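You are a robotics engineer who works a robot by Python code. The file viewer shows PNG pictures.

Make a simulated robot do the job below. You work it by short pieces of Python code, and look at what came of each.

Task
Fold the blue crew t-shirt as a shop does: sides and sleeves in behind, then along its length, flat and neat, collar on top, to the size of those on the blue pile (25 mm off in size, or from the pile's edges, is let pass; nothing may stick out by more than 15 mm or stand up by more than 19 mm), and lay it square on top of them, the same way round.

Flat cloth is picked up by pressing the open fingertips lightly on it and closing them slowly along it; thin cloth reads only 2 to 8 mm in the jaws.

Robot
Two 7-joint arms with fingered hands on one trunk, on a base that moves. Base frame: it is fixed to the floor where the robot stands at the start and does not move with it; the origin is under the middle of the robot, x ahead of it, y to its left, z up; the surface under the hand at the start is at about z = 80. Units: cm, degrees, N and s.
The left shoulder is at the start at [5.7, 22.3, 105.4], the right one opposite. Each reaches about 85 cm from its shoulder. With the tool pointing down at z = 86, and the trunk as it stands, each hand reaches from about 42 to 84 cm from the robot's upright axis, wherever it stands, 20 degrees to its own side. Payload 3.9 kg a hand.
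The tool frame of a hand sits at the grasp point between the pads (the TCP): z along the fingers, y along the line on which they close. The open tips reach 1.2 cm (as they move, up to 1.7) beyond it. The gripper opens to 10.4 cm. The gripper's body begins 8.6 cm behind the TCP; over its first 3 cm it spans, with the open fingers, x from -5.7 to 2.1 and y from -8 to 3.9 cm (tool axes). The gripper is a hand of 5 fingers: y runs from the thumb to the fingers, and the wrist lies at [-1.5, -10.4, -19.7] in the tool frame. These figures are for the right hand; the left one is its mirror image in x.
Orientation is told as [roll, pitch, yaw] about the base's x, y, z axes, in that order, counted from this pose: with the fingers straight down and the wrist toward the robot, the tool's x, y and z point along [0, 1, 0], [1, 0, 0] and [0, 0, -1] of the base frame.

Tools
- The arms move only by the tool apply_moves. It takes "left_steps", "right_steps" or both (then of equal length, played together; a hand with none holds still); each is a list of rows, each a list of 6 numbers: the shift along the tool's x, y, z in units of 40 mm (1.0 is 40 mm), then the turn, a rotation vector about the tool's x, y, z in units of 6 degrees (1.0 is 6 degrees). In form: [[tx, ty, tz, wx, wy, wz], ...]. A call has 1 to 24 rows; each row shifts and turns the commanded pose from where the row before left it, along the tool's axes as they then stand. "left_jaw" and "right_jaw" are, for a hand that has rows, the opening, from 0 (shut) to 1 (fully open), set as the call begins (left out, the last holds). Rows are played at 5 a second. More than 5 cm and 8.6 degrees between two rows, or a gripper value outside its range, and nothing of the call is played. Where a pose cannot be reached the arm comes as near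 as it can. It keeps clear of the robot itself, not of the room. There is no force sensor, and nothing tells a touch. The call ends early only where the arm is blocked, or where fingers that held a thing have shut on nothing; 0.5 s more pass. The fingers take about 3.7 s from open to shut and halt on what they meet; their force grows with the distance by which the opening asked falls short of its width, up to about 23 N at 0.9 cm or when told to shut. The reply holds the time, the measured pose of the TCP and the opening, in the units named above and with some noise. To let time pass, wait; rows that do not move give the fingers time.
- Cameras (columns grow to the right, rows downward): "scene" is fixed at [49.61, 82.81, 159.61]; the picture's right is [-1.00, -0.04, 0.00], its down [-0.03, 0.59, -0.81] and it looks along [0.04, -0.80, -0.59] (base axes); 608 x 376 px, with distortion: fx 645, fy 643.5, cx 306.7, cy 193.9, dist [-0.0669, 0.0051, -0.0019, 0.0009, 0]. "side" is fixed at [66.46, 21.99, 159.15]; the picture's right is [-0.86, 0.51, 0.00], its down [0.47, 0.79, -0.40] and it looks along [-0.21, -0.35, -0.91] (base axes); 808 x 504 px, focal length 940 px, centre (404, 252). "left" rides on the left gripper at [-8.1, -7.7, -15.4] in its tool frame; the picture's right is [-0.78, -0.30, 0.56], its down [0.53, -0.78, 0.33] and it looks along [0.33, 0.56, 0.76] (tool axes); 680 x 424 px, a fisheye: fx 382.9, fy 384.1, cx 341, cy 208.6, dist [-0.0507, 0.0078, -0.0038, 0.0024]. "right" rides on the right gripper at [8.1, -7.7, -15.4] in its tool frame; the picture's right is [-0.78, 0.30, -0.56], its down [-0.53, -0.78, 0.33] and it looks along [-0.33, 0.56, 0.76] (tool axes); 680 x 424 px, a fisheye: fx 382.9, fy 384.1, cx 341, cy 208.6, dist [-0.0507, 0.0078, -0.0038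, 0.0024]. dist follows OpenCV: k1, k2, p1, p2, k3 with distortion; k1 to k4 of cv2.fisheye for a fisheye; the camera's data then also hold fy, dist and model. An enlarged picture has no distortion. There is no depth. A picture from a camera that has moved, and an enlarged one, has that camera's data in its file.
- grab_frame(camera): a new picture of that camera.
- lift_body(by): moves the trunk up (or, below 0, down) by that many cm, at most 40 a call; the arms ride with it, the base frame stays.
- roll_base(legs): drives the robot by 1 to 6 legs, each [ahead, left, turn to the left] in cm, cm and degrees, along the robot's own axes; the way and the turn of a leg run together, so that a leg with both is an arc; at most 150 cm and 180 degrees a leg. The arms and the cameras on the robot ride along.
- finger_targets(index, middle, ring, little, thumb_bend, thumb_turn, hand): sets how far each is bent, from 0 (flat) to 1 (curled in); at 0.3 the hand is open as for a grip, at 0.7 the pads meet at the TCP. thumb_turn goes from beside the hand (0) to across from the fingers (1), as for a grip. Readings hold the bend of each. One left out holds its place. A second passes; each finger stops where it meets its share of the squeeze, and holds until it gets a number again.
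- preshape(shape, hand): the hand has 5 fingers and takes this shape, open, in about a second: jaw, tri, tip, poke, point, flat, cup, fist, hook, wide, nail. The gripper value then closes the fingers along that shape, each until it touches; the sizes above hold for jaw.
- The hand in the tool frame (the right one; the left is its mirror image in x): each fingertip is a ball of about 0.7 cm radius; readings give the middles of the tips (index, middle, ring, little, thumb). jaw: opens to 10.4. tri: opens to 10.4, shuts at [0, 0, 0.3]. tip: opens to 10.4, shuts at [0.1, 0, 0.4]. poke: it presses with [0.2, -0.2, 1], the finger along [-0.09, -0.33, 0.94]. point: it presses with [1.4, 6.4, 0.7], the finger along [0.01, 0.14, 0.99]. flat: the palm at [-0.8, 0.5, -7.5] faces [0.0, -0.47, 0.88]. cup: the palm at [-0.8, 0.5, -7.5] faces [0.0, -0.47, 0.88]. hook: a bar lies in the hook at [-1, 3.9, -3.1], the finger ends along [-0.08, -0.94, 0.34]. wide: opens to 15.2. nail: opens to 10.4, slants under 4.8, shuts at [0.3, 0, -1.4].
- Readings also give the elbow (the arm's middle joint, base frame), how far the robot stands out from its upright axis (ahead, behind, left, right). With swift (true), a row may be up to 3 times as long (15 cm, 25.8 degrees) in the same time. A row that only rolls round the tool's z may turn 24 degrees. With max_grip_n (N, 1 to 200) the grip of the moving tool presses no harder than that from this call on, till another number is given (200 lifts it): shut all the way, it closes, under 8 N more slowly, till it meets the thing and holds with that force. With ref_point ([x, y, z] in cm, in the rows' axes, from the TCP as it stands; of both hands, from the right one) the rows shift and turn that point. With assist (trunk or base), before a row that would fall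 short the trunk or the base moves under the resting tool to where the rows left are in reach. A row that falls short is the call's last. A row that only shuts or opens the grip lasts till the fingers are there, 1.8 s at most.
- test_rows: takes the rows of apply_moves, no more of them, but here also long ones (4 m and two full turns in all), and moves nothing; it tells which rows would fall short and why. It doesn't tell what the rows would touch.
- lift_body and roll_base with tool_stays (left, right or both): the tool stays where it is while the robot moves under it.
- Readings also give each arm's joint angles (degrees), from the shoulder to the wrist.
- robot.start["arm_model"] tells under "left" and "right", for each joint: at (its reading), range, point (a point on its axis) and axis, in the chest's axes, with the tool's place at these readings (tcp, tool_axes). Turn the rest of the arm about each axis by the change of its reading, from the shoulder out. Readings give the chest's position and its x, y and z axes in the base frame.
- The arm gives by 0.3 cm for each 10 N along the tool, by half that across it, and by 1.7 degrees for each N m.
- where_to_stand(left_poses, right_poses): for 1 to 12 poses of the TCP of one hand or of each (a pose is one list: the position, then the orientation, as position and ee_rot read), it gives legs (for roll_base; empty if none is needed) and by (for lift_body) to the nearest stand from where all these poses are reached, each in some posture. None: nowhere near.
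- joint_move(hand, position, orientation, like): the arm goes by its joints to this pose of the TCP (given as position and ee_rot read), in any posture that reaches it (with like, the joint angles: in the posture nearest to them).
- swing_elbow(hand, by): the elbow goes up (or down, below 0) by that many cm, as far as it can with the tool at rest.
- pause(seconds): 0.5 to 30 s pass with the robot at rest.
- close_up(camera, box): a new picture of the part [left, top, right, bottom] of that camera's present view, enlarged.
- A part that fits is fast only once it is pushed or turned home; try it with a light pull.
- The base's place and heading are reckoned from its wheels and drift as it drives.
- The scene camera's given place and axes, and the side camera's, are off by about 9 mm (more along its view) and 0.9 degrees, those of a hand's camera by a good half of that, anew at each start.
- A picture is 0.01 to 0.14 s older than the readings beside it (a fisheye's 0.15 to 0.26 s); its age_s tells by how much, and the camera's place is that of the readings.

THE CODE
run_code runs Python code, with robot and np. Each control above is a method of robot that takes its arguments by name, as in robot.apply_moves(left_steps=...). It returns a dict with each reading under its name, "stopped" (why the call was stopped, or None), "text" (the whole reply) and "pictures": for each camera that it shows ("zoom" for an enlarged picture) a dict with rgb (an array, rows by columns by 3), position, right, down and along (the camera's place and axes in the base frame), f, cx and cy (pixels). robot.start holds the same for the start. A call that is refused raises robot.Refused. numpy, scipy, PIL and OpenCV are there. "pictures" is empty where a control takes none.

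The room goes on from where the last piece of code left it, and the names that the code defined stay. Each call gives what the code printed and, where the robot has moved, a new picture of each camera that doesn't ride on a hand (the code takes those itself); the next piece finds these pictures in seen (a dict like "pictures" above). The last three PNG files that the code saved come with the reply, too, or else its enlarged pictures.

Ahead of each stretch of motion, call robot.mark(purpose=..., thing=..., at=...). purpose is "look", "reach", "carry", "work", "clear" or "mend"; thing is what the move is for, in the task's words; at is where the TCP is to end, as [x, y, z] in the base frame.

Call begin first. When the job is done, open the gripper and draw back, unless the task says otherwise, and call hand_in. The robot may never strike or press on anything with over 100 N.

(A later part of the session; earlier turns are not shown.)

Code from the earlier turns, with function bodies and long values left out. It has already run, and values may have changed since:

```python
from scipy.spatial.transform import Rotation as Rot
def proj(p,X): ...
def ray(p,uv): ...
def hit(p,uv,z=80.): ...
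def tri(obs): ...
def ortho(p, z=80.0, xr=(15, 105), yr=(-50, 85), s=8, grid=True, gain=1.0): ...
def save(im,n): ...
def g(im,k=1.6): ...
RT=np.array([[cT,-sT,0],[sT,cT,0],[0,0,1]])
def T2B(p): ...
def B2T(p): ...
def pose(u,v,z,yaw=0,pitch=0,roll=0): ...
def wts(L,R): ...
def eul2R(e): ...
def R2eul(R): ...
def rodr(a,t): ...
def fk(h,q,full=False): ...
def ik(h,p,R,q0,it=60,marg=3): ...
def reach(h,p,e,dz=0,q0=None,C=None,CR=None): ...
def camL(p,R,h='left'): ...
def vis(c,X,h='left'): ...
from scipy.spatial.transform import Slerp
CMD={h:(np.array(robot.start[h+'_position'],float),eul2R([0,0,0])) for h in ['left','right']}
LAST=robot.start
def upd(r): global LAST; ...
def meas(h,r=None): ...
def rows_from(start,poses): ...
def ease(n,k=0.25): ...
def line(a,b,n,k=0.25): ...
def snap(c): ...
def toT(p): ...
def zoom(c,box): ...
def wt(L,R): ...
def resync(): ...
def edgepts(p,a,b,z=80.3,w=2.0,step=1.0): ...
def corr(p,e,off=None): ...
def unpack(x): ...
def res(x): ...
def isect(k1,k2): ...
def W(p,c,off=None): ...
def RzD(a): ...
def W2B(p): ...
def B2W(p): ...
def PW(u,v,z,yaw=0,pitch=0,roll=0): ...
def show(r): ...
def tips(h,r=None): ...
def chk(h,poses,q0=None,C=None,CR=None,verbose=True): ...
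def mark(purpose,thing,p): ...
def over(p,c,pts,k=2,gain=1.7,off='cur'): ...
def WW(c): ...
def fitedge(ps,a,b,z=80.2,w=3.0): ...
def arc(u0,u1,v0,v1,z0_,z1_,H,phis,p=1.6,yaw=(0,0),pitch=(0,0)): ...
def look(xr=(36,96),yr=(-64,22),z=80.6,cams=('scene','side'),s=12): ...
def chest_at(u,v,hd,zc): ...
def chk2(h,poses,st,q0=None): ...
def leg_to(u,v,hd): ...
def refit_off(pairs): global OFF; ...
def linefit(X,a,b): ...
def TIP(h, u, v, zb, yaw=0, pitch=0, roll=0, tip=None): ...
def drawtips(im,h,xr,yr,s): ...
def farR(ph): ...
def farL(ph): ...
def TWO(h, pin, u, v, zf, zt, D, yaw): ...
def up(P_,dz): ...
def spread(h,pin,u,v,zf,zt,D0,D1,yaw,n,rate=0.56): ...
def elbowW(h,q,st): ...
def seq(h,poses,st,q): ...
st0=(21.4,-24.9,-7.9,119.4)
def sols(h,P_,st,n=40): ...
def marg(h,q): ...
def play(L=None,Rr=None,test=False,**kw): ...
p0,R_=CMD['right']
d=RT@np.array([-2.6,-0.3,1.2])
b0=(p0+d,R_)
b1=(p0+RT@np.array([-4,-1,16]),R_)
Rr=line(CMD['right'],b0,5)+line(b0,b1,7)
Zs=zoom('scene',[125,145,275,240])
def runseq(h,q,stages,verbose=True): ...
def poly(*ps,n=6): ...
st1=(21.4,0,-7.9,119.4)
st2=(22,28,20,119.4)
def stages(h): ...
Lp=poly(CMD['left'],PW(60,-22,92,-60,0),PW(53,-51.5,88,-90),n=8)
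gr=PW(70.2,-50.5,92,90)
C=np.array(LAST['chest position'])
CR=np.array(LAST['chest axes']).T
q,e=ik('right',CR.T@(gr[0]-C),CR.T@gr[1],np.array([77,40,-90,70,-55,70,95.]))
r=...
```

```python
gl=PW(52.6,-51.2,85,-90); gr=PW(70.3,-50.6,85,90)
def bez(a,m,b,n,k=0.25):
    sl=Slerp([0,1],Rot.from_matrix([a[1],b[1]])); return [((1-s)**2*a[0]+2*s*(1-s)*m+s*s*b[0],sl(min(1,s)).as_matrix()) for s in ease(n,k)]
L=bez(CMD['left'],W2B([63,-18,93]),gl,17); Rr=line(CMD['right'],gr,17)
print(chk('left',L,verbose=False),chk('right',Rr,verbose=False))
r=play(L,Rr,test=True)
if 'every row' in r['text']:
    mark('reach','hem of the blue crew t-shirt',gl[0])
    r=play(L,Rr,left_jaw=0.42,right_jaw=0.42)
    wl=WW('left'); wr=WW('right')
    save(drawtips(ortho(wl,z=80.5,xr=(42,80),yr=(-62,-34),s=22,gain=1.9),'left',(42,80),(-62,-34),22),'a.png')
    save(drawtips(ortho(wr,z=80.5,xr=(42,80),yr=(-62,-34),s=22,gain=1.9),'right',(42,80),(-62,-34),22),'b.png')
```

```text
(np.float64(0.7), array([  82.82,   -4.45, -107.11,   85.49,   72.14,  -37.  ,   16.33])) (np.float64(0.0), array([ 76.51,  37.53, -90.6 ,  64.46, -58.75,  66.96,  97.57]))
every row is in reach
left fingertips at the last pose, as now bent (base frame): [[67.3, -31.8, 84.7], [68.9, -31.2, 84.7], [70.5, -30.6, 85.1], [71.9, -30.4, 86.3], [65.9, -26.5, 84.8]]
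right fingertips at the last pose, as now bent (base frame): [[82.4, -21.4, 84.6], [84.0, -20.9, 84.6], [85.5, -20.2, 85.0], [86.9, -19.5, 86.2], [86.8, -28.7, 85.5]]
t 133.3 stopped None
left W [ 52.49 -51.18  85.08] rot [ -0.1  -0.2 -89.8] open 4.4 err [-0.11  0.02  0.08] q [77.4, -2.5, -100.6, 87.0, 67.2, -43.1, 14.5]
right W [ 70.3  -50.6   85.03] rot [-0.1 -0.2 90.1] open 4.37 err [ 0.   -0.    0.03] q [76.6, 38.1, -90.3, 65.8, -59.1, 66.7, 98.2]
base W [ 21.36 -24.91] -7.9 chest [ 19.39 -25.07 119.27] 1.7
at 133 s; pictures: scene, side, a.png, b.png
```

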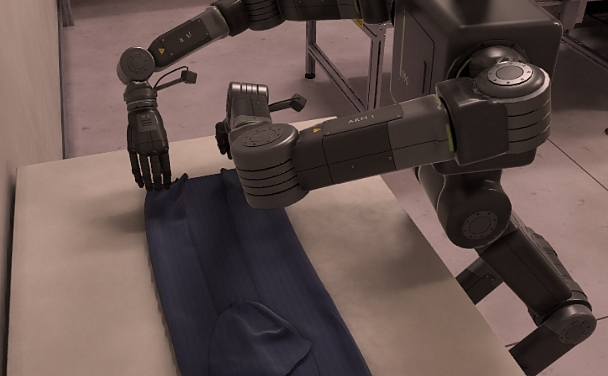

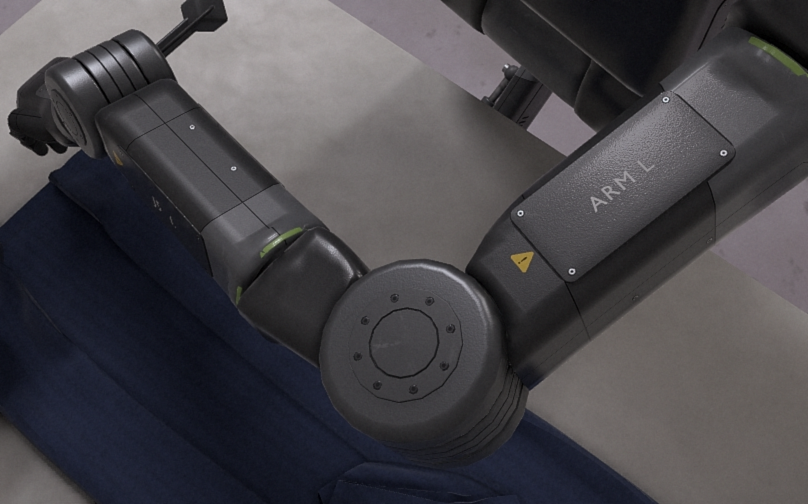

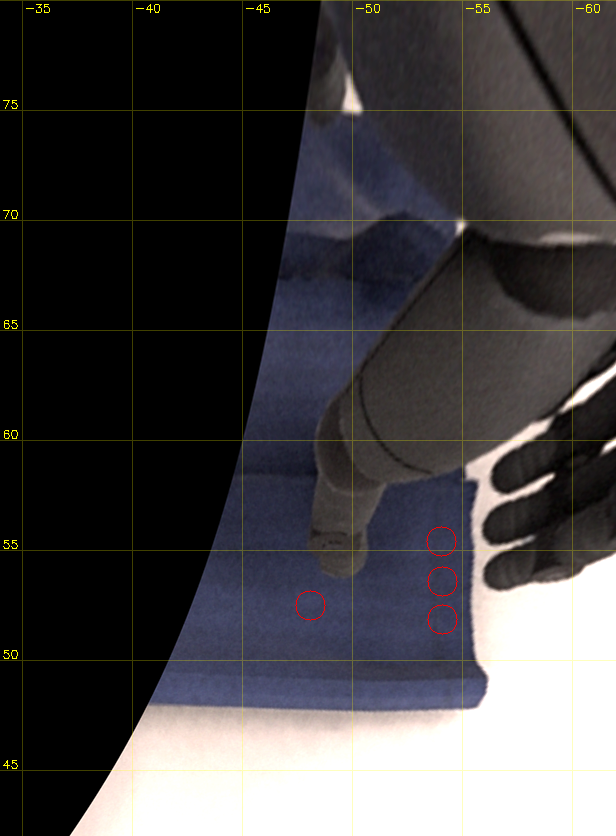

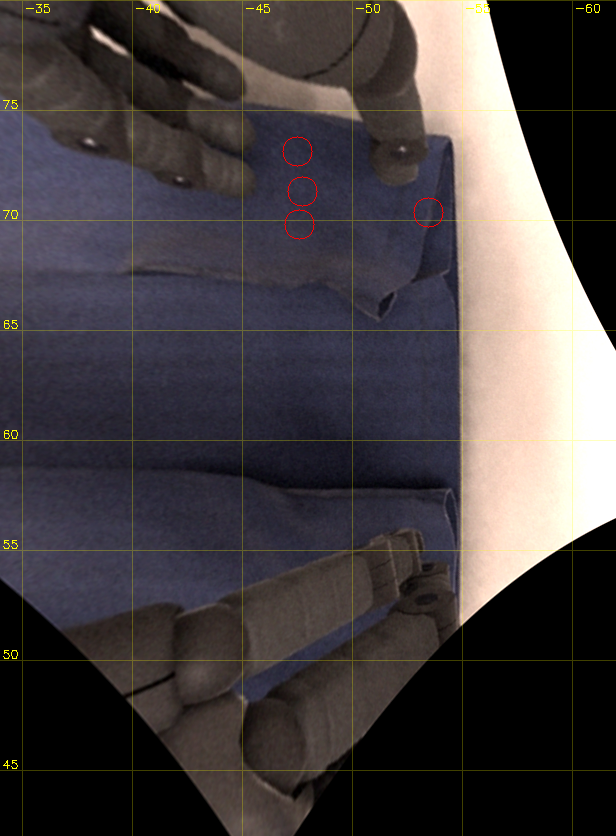

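```python
gl=PW(52.7,-50.8,81.2,-90); gr=PW(70.3,-50.0,81.2,90)
r=play(line(CMD['left'],gl,6),line(CMD['right'],gr,6))
mark('work','pinch the hem of the blue crew t-shirt',gl[0])
r=play([CMD['left']]*7,[CMD['right']]*7,left_jaw=0.0,right_jaw=0.0)
for h in ['left','right']: print(r[h+'_fingertips'],r[h+'_bend'])
Zl=zoom('left',[270,160,490,380]); Zr=zoom('right',[200,160,420,380])
save(np.hstack([g(Zl['rgb'],1.8),g(Zr['rgb'],2)]),'a.png')
save(ortho(WW('scene'),z=80.4,xr=(40,90),yr=(-64,10),s=14,gain=2),'b.png')
```

```text
t 135.0 stopped None
left W [ 52.59 -50.79  81.46] rot [ -0.   -0.3 -89.9] open 4.4 err [-0.11  0.01  0.26] q [68.2, -1.6, -96.5, 84.0, 61.7, -45.2, 8.9]
right W [ 70.34 -50.03  81.46] rot [-0.2 -0.2 90. ] open 4.4 err [ 0.04 -0.03  0.26] q [73.0, 35.5, -90.5, 61.9, -59.3, 64.4, 95.1]
base W [ 21.36 -24.91] -7.9 chest [ 19.28 -25.04 119.31] 1.6
t 138.8 stopped None
left W [ 52.66 -50.77  81.58] rot [  0.   -0.2 -89.9] open 0.0 err [-0.04  0.03  0.38] q [68.3, -1.7, -96.5, 83.9, 61.9, -45.4, 8.8]
right W [ 70.43 -49.92  81.62] rot [-0.4 -0.4 90.1] open 0.0 err [0.13 0.08 0.42] q [73.1, 35.5, -90.4, 61.8, -59.1, 64.5, 94.9]
base W [ 21.36 -24.91] -7.9 chest [ 19.28 -24.96 119.3 ] 1.6
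[[-0.86, 0.64, 0.52], [1.15, 0.41, 0.33], [2.74, 0.13, -0.01], [4.19, 0.24, -1.19], [0.08, -1.13, 0.39]] [0.67, 0.7, 0.71, 0.72, 0.7, 1.0]
[[0.67, 0.38, 0.51], [-1.01, 0.43, 0.53], [-2.73, 0.16, 0.06], [-4.31, 0.15, -1.12], [0.11, -1.32, 0.43]] [0.68, 0.7, 0.71, 0.72, 0.68, 1.0]
at 139 s; pictures: scene, side, a.png, b.png
```

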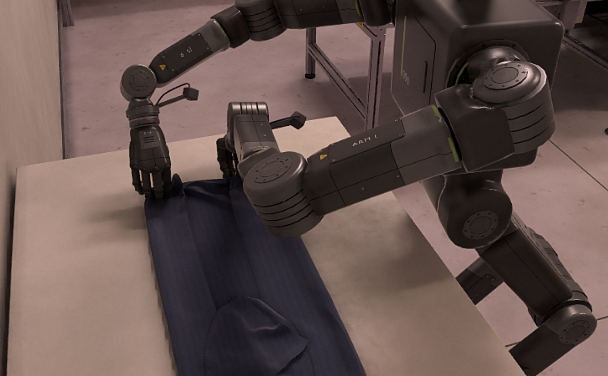

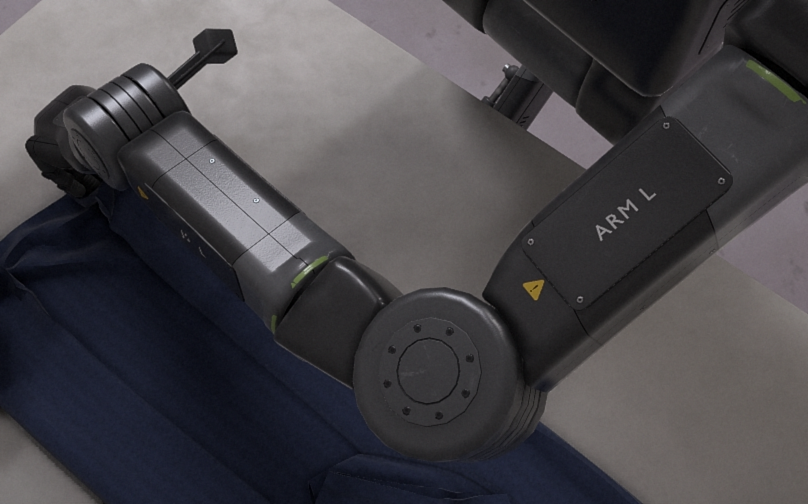

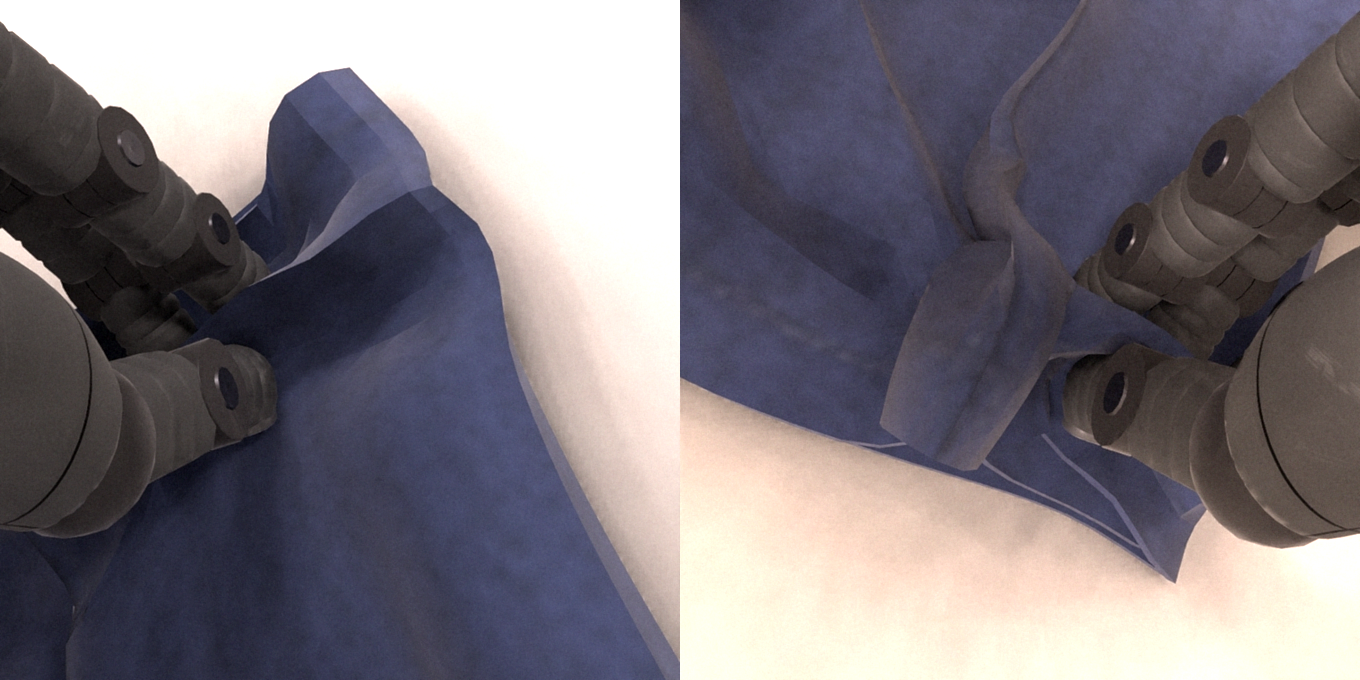

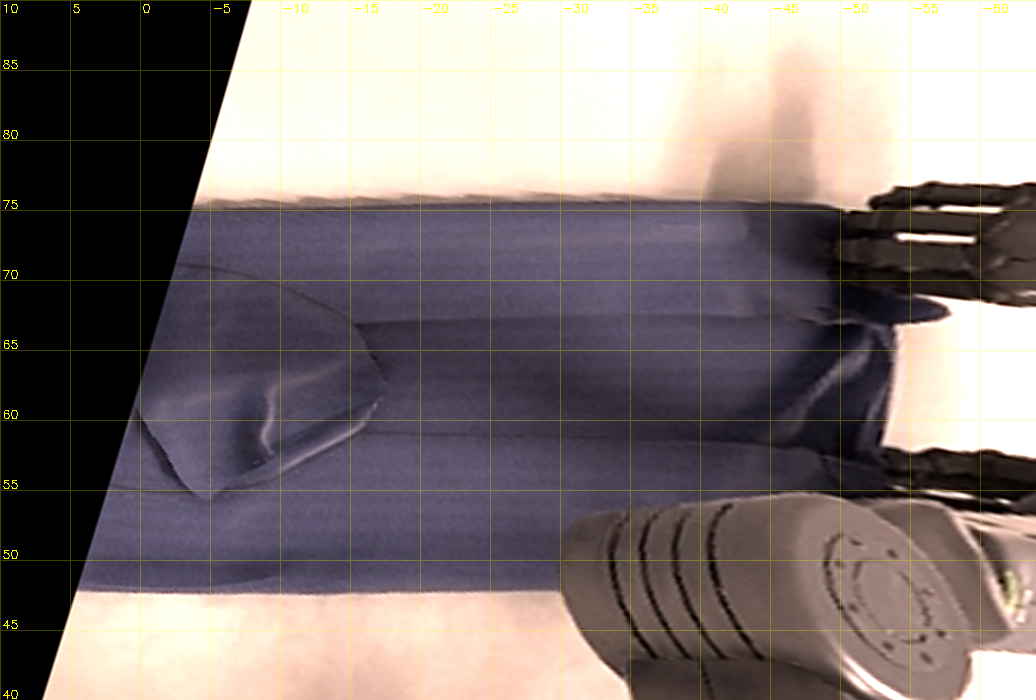

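```python
a=PW(52.4,-45.8,89,-90); b=PW(71.0,-45.2,89,90)
mark('work','fold the hem up to the shoulders',PW(52,0,83)[0])
r=play(line(CMD['left'],a,7),line(CMD['right'],b,7))
wl=snap('left'); wr=snap('right')
save(np.vstack([g(wl['rgb'],1.8),g(wr['rgb'],1.9)]),'a.png')
Zs=zoom('scene',[120,130,280,260]); save(g(Zs['rgb'],2.6),'b.png')
```

```text
t 140.6 stopped None
left W [ 52.36 -45.74  89.08] rot [ -0.1  -0.2 -89.9] open 0.0 err [-0.04  0.06  0.08] q [74.8, 7.9, -91.5, 100.8, 64.6, -53.0, 14.0]
right W [ 70.96 -45.2   89.08] rot [-0.1 -0.2 90.1] open 0.0 err [-0.04 -0.    0.08] q [80.8, 34.8, -90.6, 70.6, -60.6, 65.5, 107.8]
base W [ 21.36 -24.91] -7.9 chest [ 19.4  -25.01 119.3 ] 1.7
at 141 s; pictures: scene, side, a.png, b.png
```

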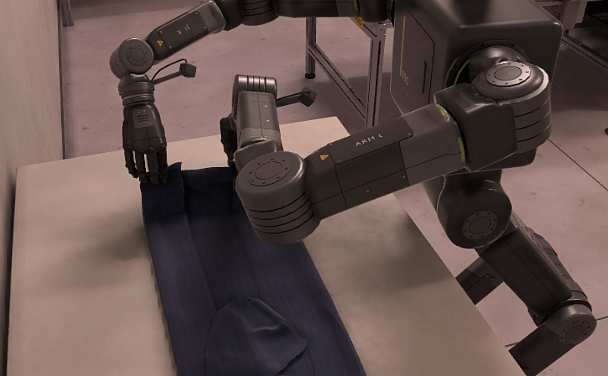

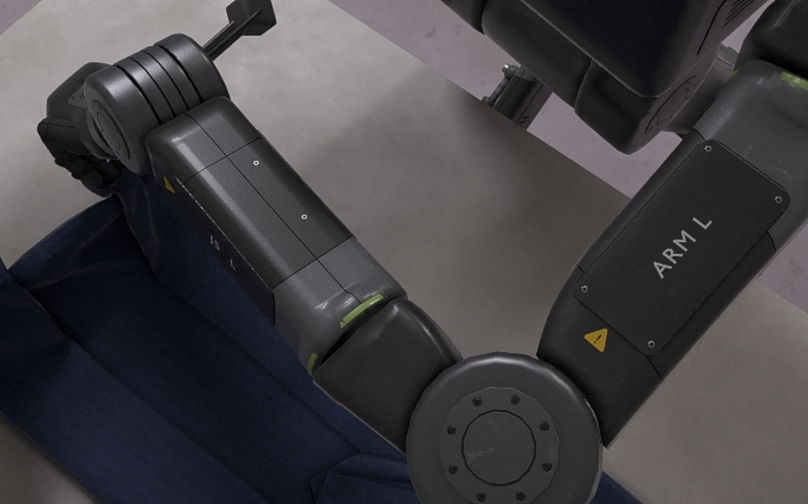

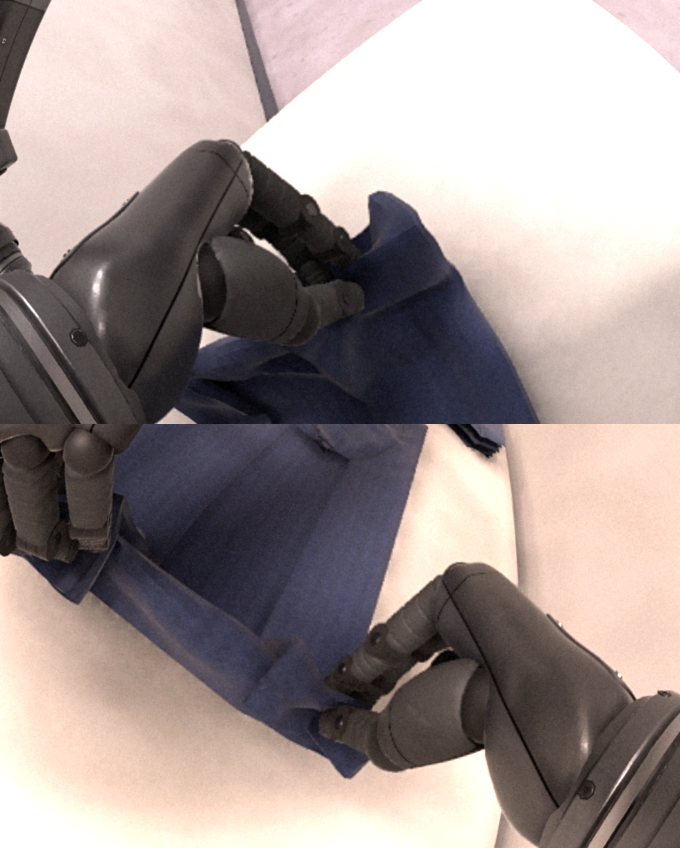

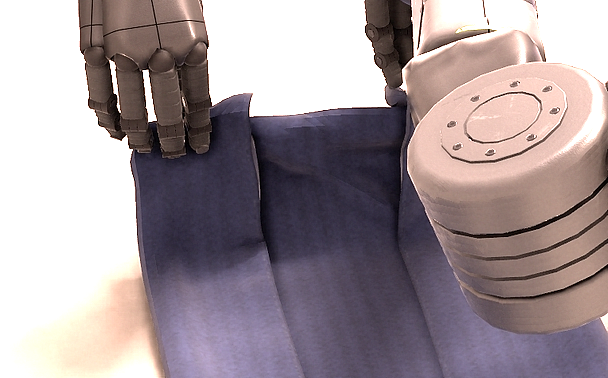

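```python
a=PW(52.3,-37.3,99,-90); b=PW(70.9,-36.7,99,90)
r=play(line(CMD['left'],a,7),line(CMD['right'],b,7))
def drive(u,v,hd,**kw):
    p0={h:meas(h) for h in ['left','right']}; x0,y0,t0=LAST['robot x, y, heading']
    lg=leg_to(u,v,hd); r=robot.roll_base(legs=[lg],**kw); upd(r); x1,y1,t1=r['robot x, y, heading']
    if not kw.get('tool_stays'):
        M=RzD(t1-t0)
        for h in ['left','right']: CMD[h]=(M@(CMD[h][0]-[x0,y0,0])+[x1,y1,0],M@CMD[h][1])
    show(r); return r
r=drive(21.4,-1,-7.9)
wl=snap('left'); wr=snap('right')
save(np.vstack([g(wl['rgb'],1.8),g(wr['rgb'],1.9)]),'a.png')
save(ortho(WW('side'),z=80.6,xr=(40,90),yr=(-50,14),s=14,gain=2),'b.png')
```

```text
t 142.9 stopped None
left W [ 52.17 -37.24  99.08] rot [ -0.1  -0.2 -89.9] open 0.0 err [-0.13  0.06  0.08] q [84.2, 22.5, -83.5, 118.0, 76.9, -60.1, 14.7]
right W [ 70.87 -36.73  99.02] rot [-0.1 -0.2 90.1] open 0.0 err [-0.03 -0.03  0.02] q [90.7, 28.3, -89.5, 76.3, -60.7, 66.9, 123.8]
base W [ 21.36 -24.91] -7.9 chest [ 19.39 -24.94 119.43] 1.6
t 145.4 stopped None
left W [ 52.24 -13.43  99.08] rot [ -0.1  -0.2 -90. ] open 0.0 err [-0.37  0.51  0.08] q [84.2, 22.6, -83.5, 118.0, 76.9, -60.1, 14.6]
right W [ 70.9  -13.01  99.05] rot [ 0.1  0.  89.9] open 0.0 err [-0.32  0.34  0.05] q [90.8, 28.1, -89.6, 76.1, -60.7, 67.1, 123.9]
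base W [21.68 -1.56] -7.9 chest [ 19.44  -1.14 119.43] 1.6
at 146 s; pictures: scene, side, a.png, b.png
```

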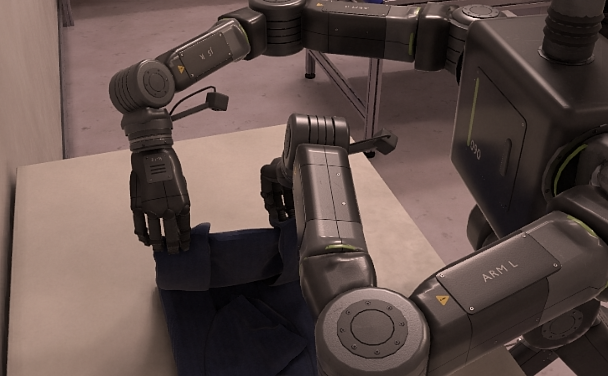

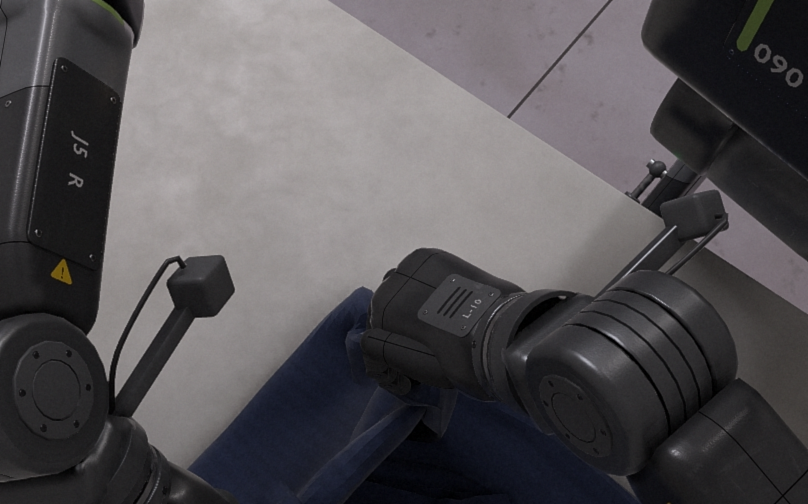

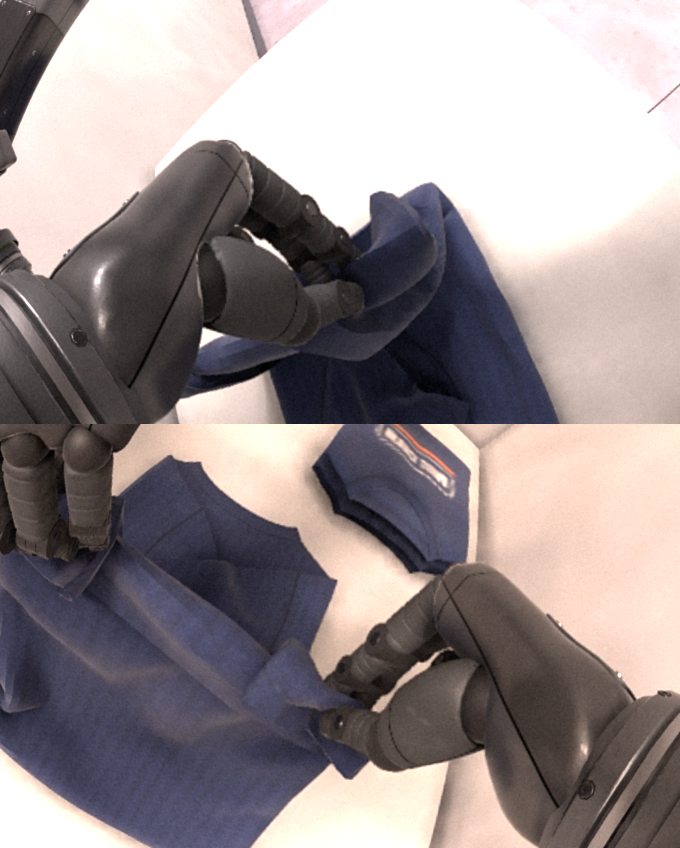

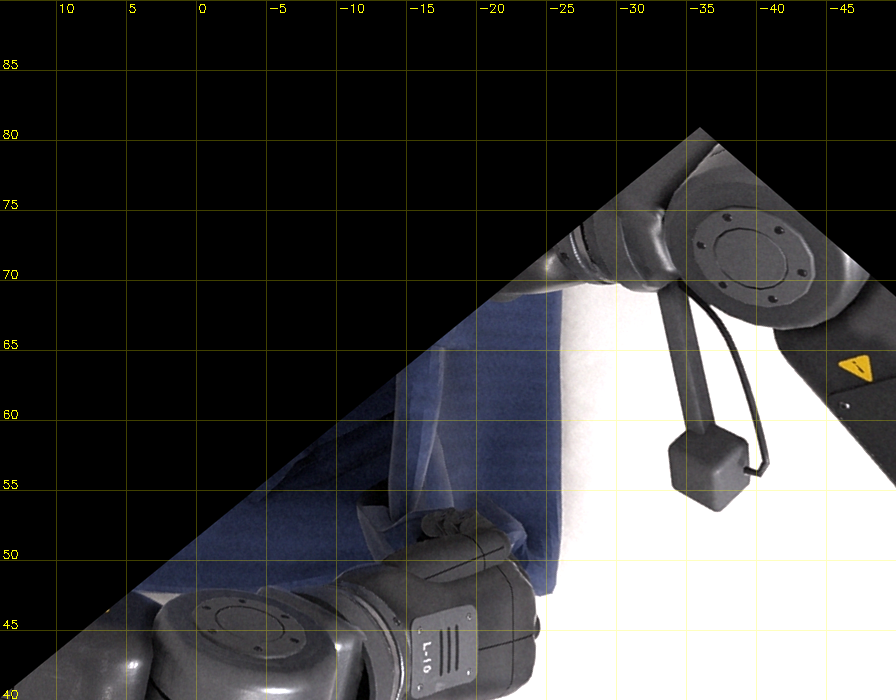

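```python
resync()
wr=WW('right'); wl=WW('left')
save(ortho(wr,z=80.3,xr=(40,98),yr=(-36,62),s=12,gain=1.8),'a.png')
save(ortho(wl,z=80.6,xr=(40,90),yr=(-50,14),s=14,gain=1.8),'b.png')
Zr=zoom('right',[130,10,360,240]); save(g(Zr['rgb'],1.7),'c.png')
```

```text
at 146 s; pictures: a.png, b.png, c.png
```

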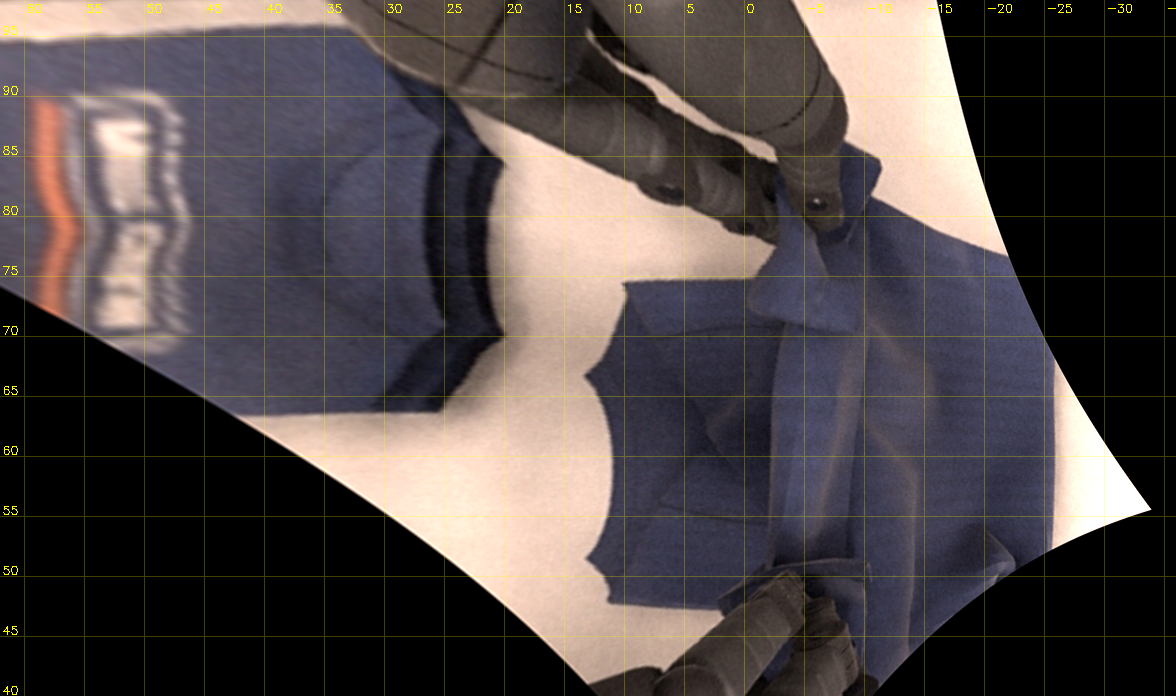

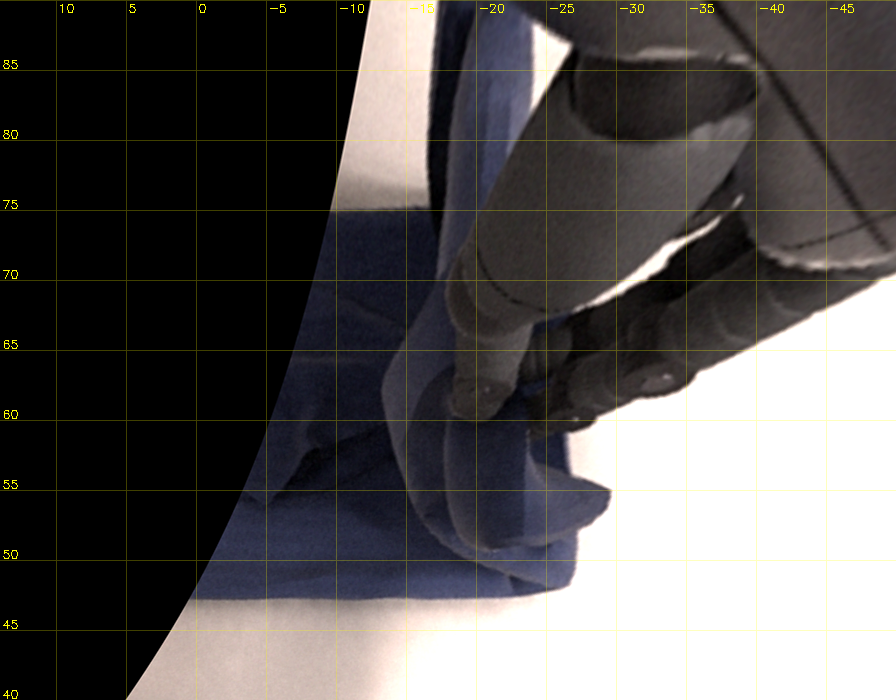

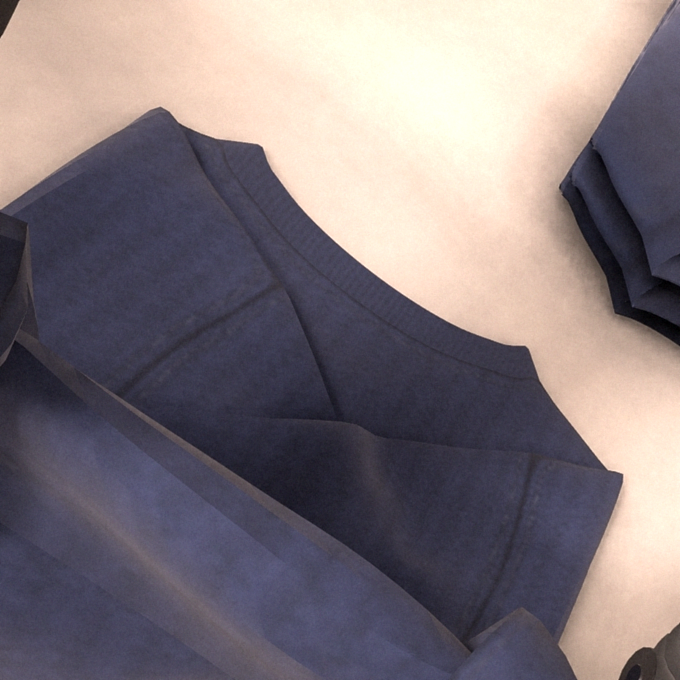

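```python
a=PW(51.9,0.0,83.6,-90); b=PW(70.5,0.6,83.6,90)
L=bez(CMD['left'],W2B([52,-4,93]),a,11); Rr=bez(CMD['right'],W2B([70.7,-3.5,93]),b,11)
print(chk('left',L,verbose=False),chk('right',Rr,verbose=False))
r=play(L,Rr)
wl=snap('left'); wr=snap('right')
save(np.vstack([g(wl['rgb'],1.8),g(wr['rgb'],1.9)]),'a.png')
save(np.hstack([ortho(WW(c),z=81,xr=(40,85),yr=(-35,20),s=14,gain=2) for c in ['side','scene']]),'b.png')
save(np.hstack([ortho(WW(c),z=81,xr=(40,85),yr=(-35,20),s=14,gain=1.8) for c in ['left','right']]),'c.png')
```

```text
(np.float64(0.0), array([ 66.13,  47.43, -94.9 , 124.26,  64.16, -43.78,  -3.17])) (np.float64(0.0), array([ 76.81,   7.67, -96.1 ,  62.19, -68.66,  51.12, 124.3 ]))
t 148.9 stopped None
left W [51.91 -0.04 83.58] rot [  0.   0. -90.] open 0.0 err [ 0.01 -0.04 -0.02] q [66.1, 47.1, -94.8, 124.5, 63.7, -44.2, -2.5]
right W [70.52  0.62 83.58] rot [ 0.1  0.  89.9] open 0.0 err [ 0.02  0.02 -0.02] q [76.8, 8.0, -96.0, 62.8, -68.9, 51.1, 124.6]
base W [21.68 -1.56] -7.9 chest [ 19.42  -0.96 119.4 ] 1.6
at 149 s; pictures: scene, side, a.png, b.png, c.png
```

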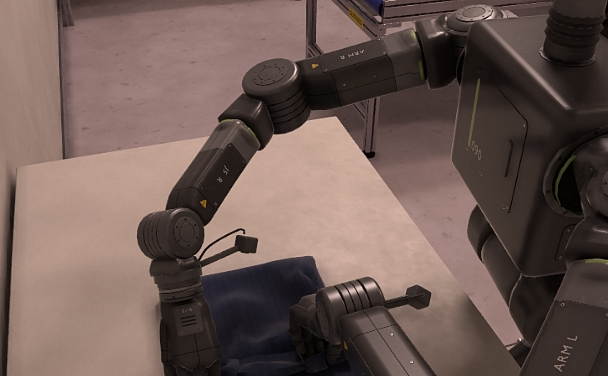

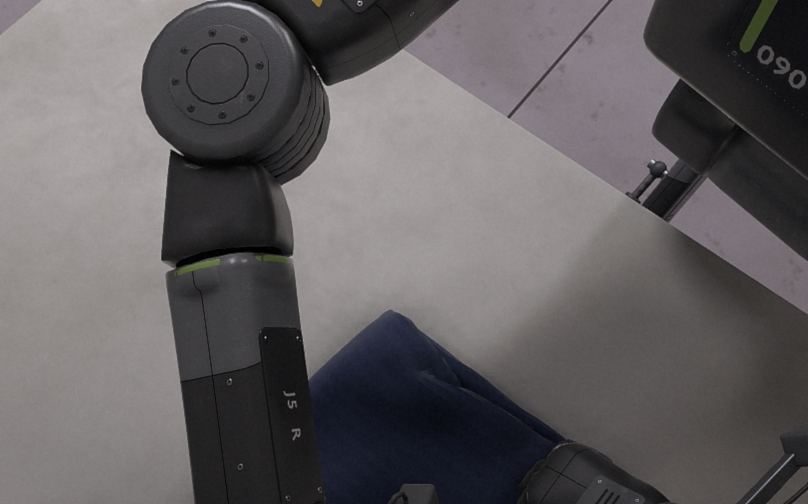

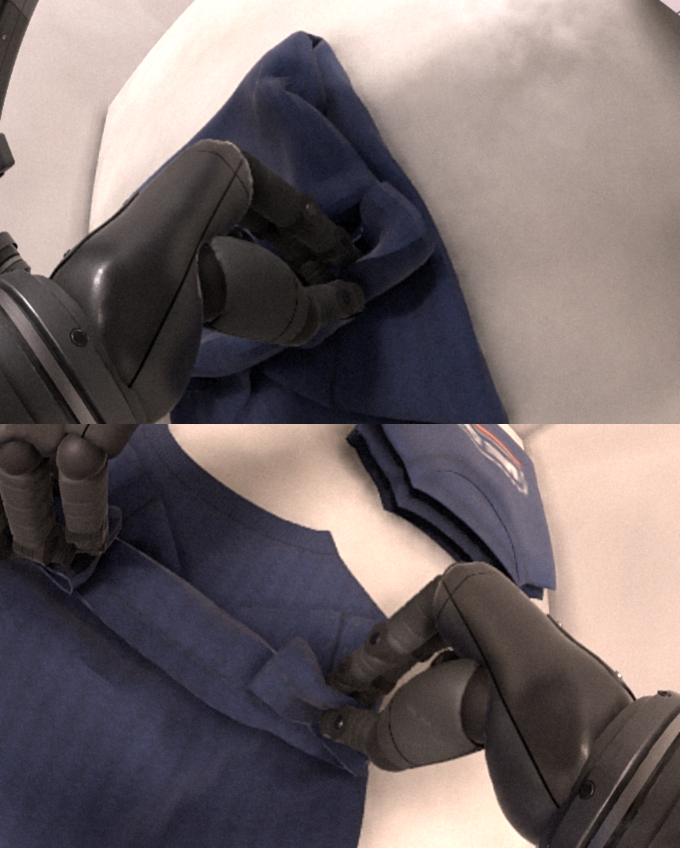

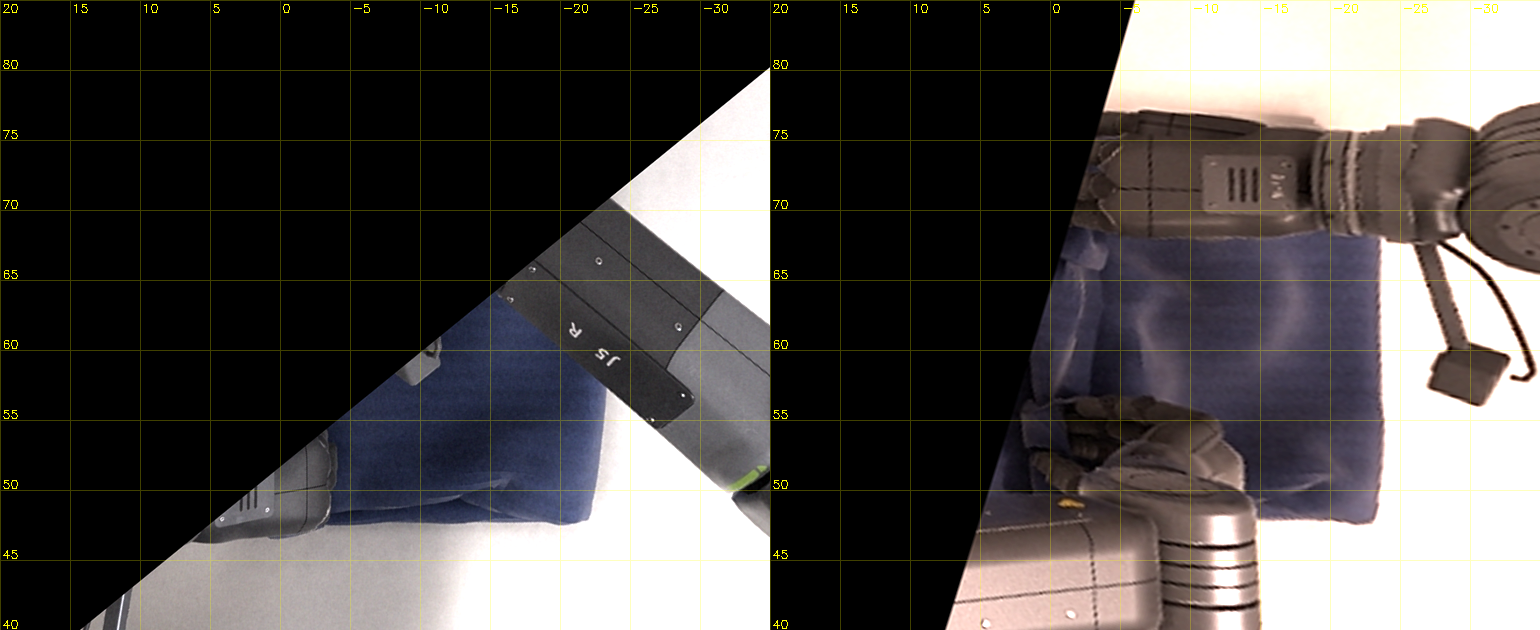

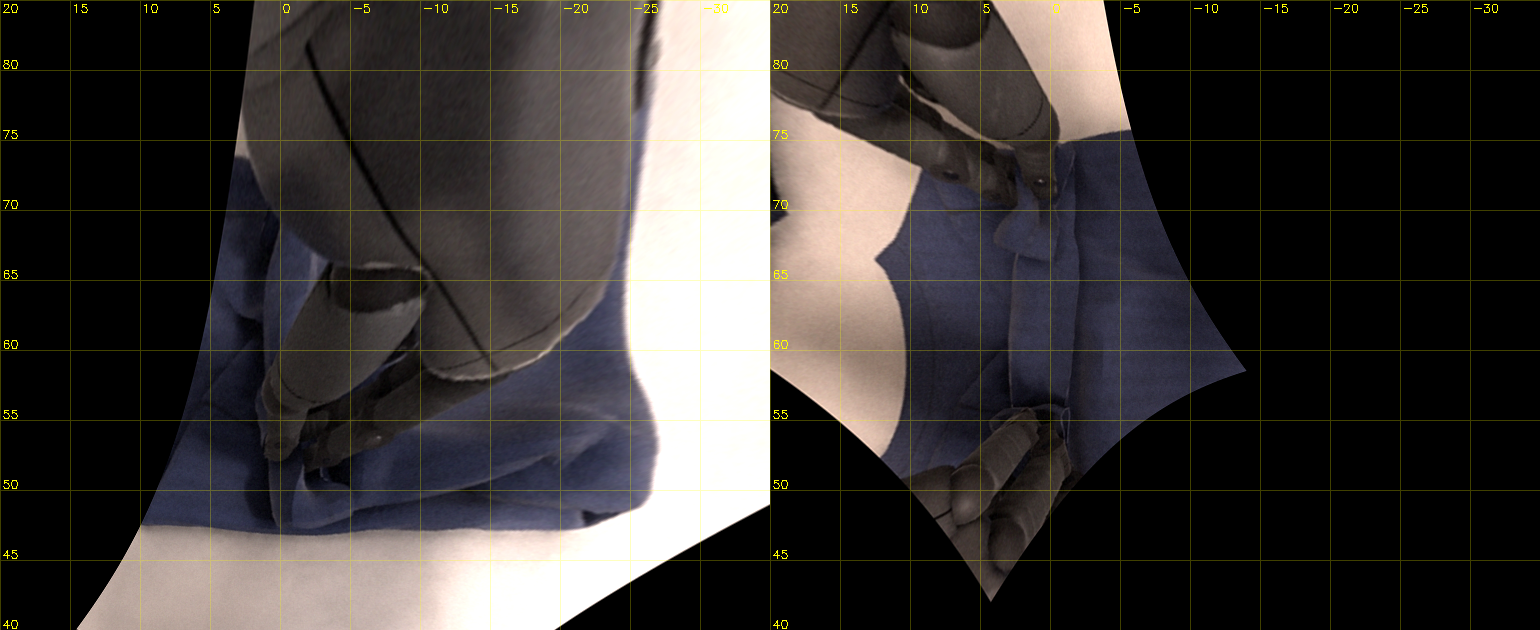

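```python
a=PW(51.9,2.0,83.4,-90); b=PW(70.5,2.6,83.4,90)
mark('clear','hem of the blue crew t-shirt',a[0])
r=play(line(CMD['left'],a,7),line(CMD['right'],b,7),left_jaw=0.6,right_jaw=0.6)
a1=PW(51.9,5,90,-90); b1=PW(70.5,5.6,90,90); a2=PW(52.5,-14,94,-90); b2=PW(70.5,-16,94,90)
L=line(a,a1,5)+bez(a1,W2B([52,2,95]),a2,9); Rr=line(b,b1,5)+bez(b1,W2B([70.5,2,95]),b2,9)
print(chk('left',L,verbose=False),chk('right',Rr,verbose=False))
mark('reach','folded edge of the blue crew t-shirt',a2[0])
r=play(L,Rr)
wl=snap('left'); wr=snap('right')
save(np.vstack([g(wl['rgb'],1.8),g(wr['rgb'],1.9)]),'a.png')
save(np.hstack([ortho(WW(c),z=81,xr=(40,85),yr=(-35,20),s=14,gain=2) for c in ['side','scene']]),'b.png')
save(np.hstack([ortho(WW(c),z=81,xr=(40,85),yr=(-35,20),s=14,gain=1.8) for c in ['left','right']]),'c.png')
```

```text
t 150.8 stopped None
left W [51.87  1.97 83.43] rot [ -0.1   0.  -90. ] open 6.42 err [-0.03 -0.03  0.03] q [66.0, 50.9, -95.2, 125.6, 65.6, -42.9, -6.0]
right W [70.49  2.6  83.38] rot [ 0.1  0.  90. ] open 6.39 err [-0.01  0.   -0.02] q [76.6, 5.1, -96.2, 60.6, -69.2, 50.7, 125.4]
base W [21.68 -1.56] -7.9 chest [ 19.42  -0.92 119.4 ] 1.6
(np.float64(0.0), array([ 79.78,  21.56, -88.56, 115.12,  70.85, -55.85,  13.49])) (np.float64(0.0), array([ 85.49,  31.37, -90.33,  75.54, -61.81,  65.1 , 117.87]))
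t 154.7 stopped None
left W [ 52.43 -14.07  94.02] rot [  0.    0.2 -90. ] open 6.42 err [-0.07 -0.07  0.02] q [80.0, 21.6, -88.7, 115.7, 70.5, -55.9, 14.1]
right W [ 70.48 -16.05  93.96] rot [ 0.1 -0.1 90. ] open 6.39 err [-0.02 -0.05 -0.04] q [85.6, 31.5, -90.4, 76.2, -62.0, 64.8, 118.4]
base W [21.68 -1.56] -7.9 chest [ 19.43  -1.14 119.47] 1.6
at 155 s; pictures: scene, side, a.png, b.png, c.png
```

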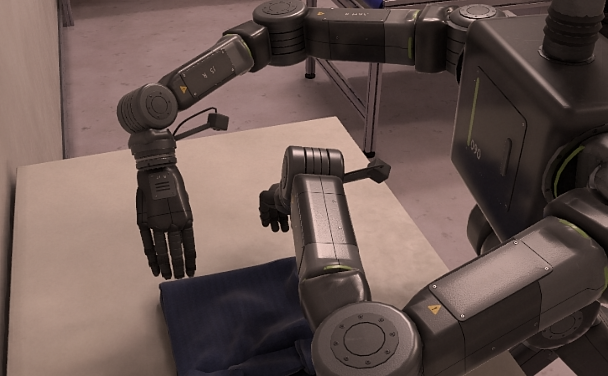

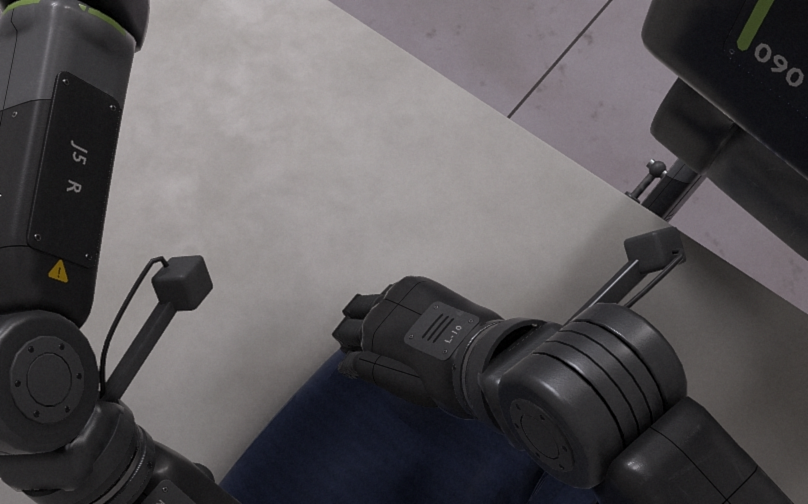

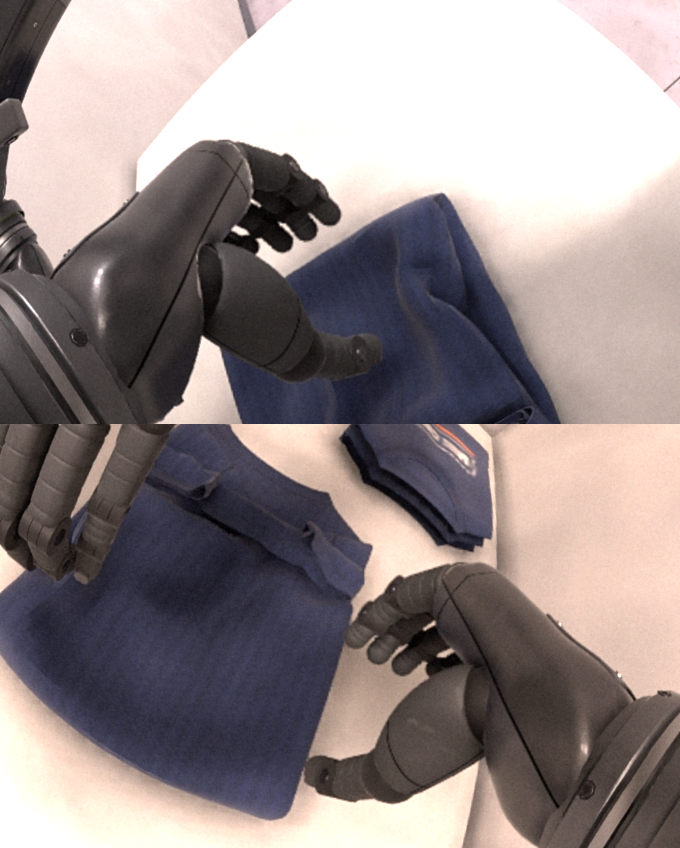

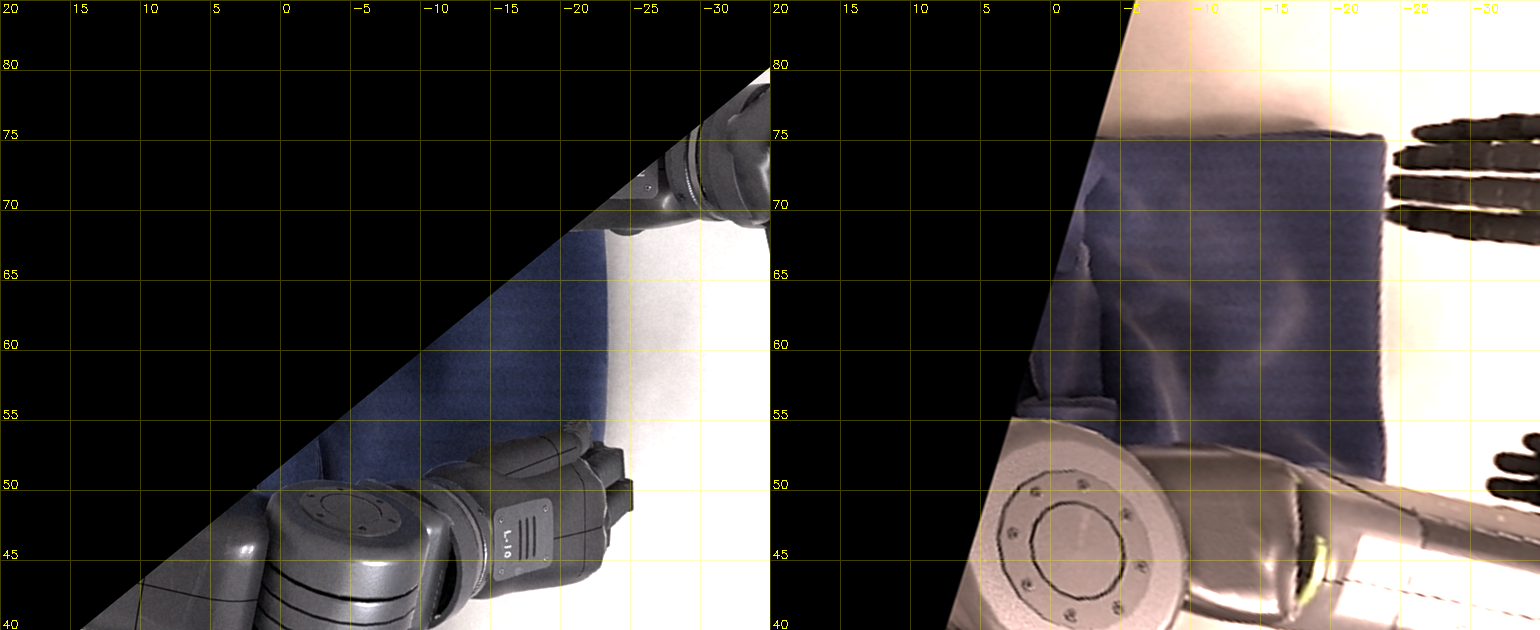

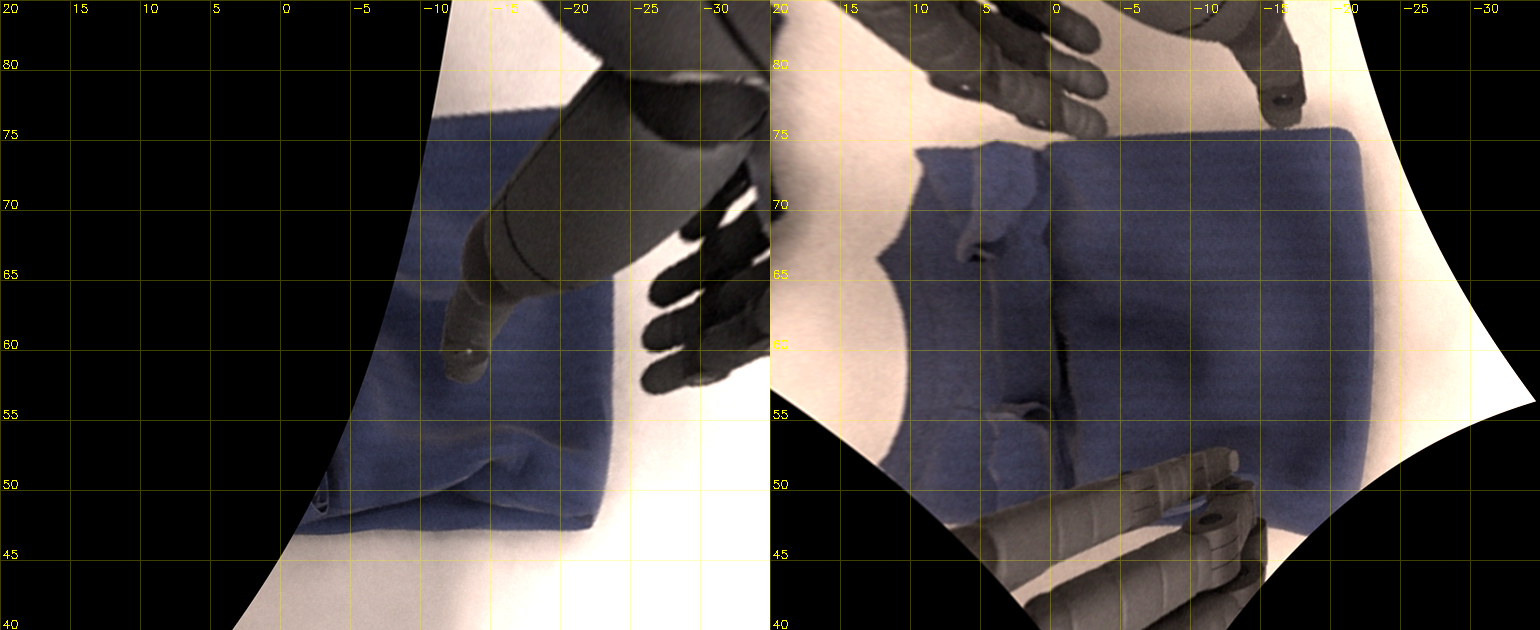

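```python
Zl=zoom('left',[330,170,584,424]); Zr=zoom('right',[0,120,300,420]); Zr2=zoom('right',[130,0,390,200]); Zs=zoom('scene',[150,245,320,376])
save(g(Zl['rgb'],2.2),'a.png'); save(np.hstack([g(Zr['rgb'],2.2),g(Zr2['rgb'],2.2)]),'b.png'); save(g(Zs['rgb'],2.8),'c.png')
```

```text
at 155 s; pictures: a.png, b.png, c.png
```

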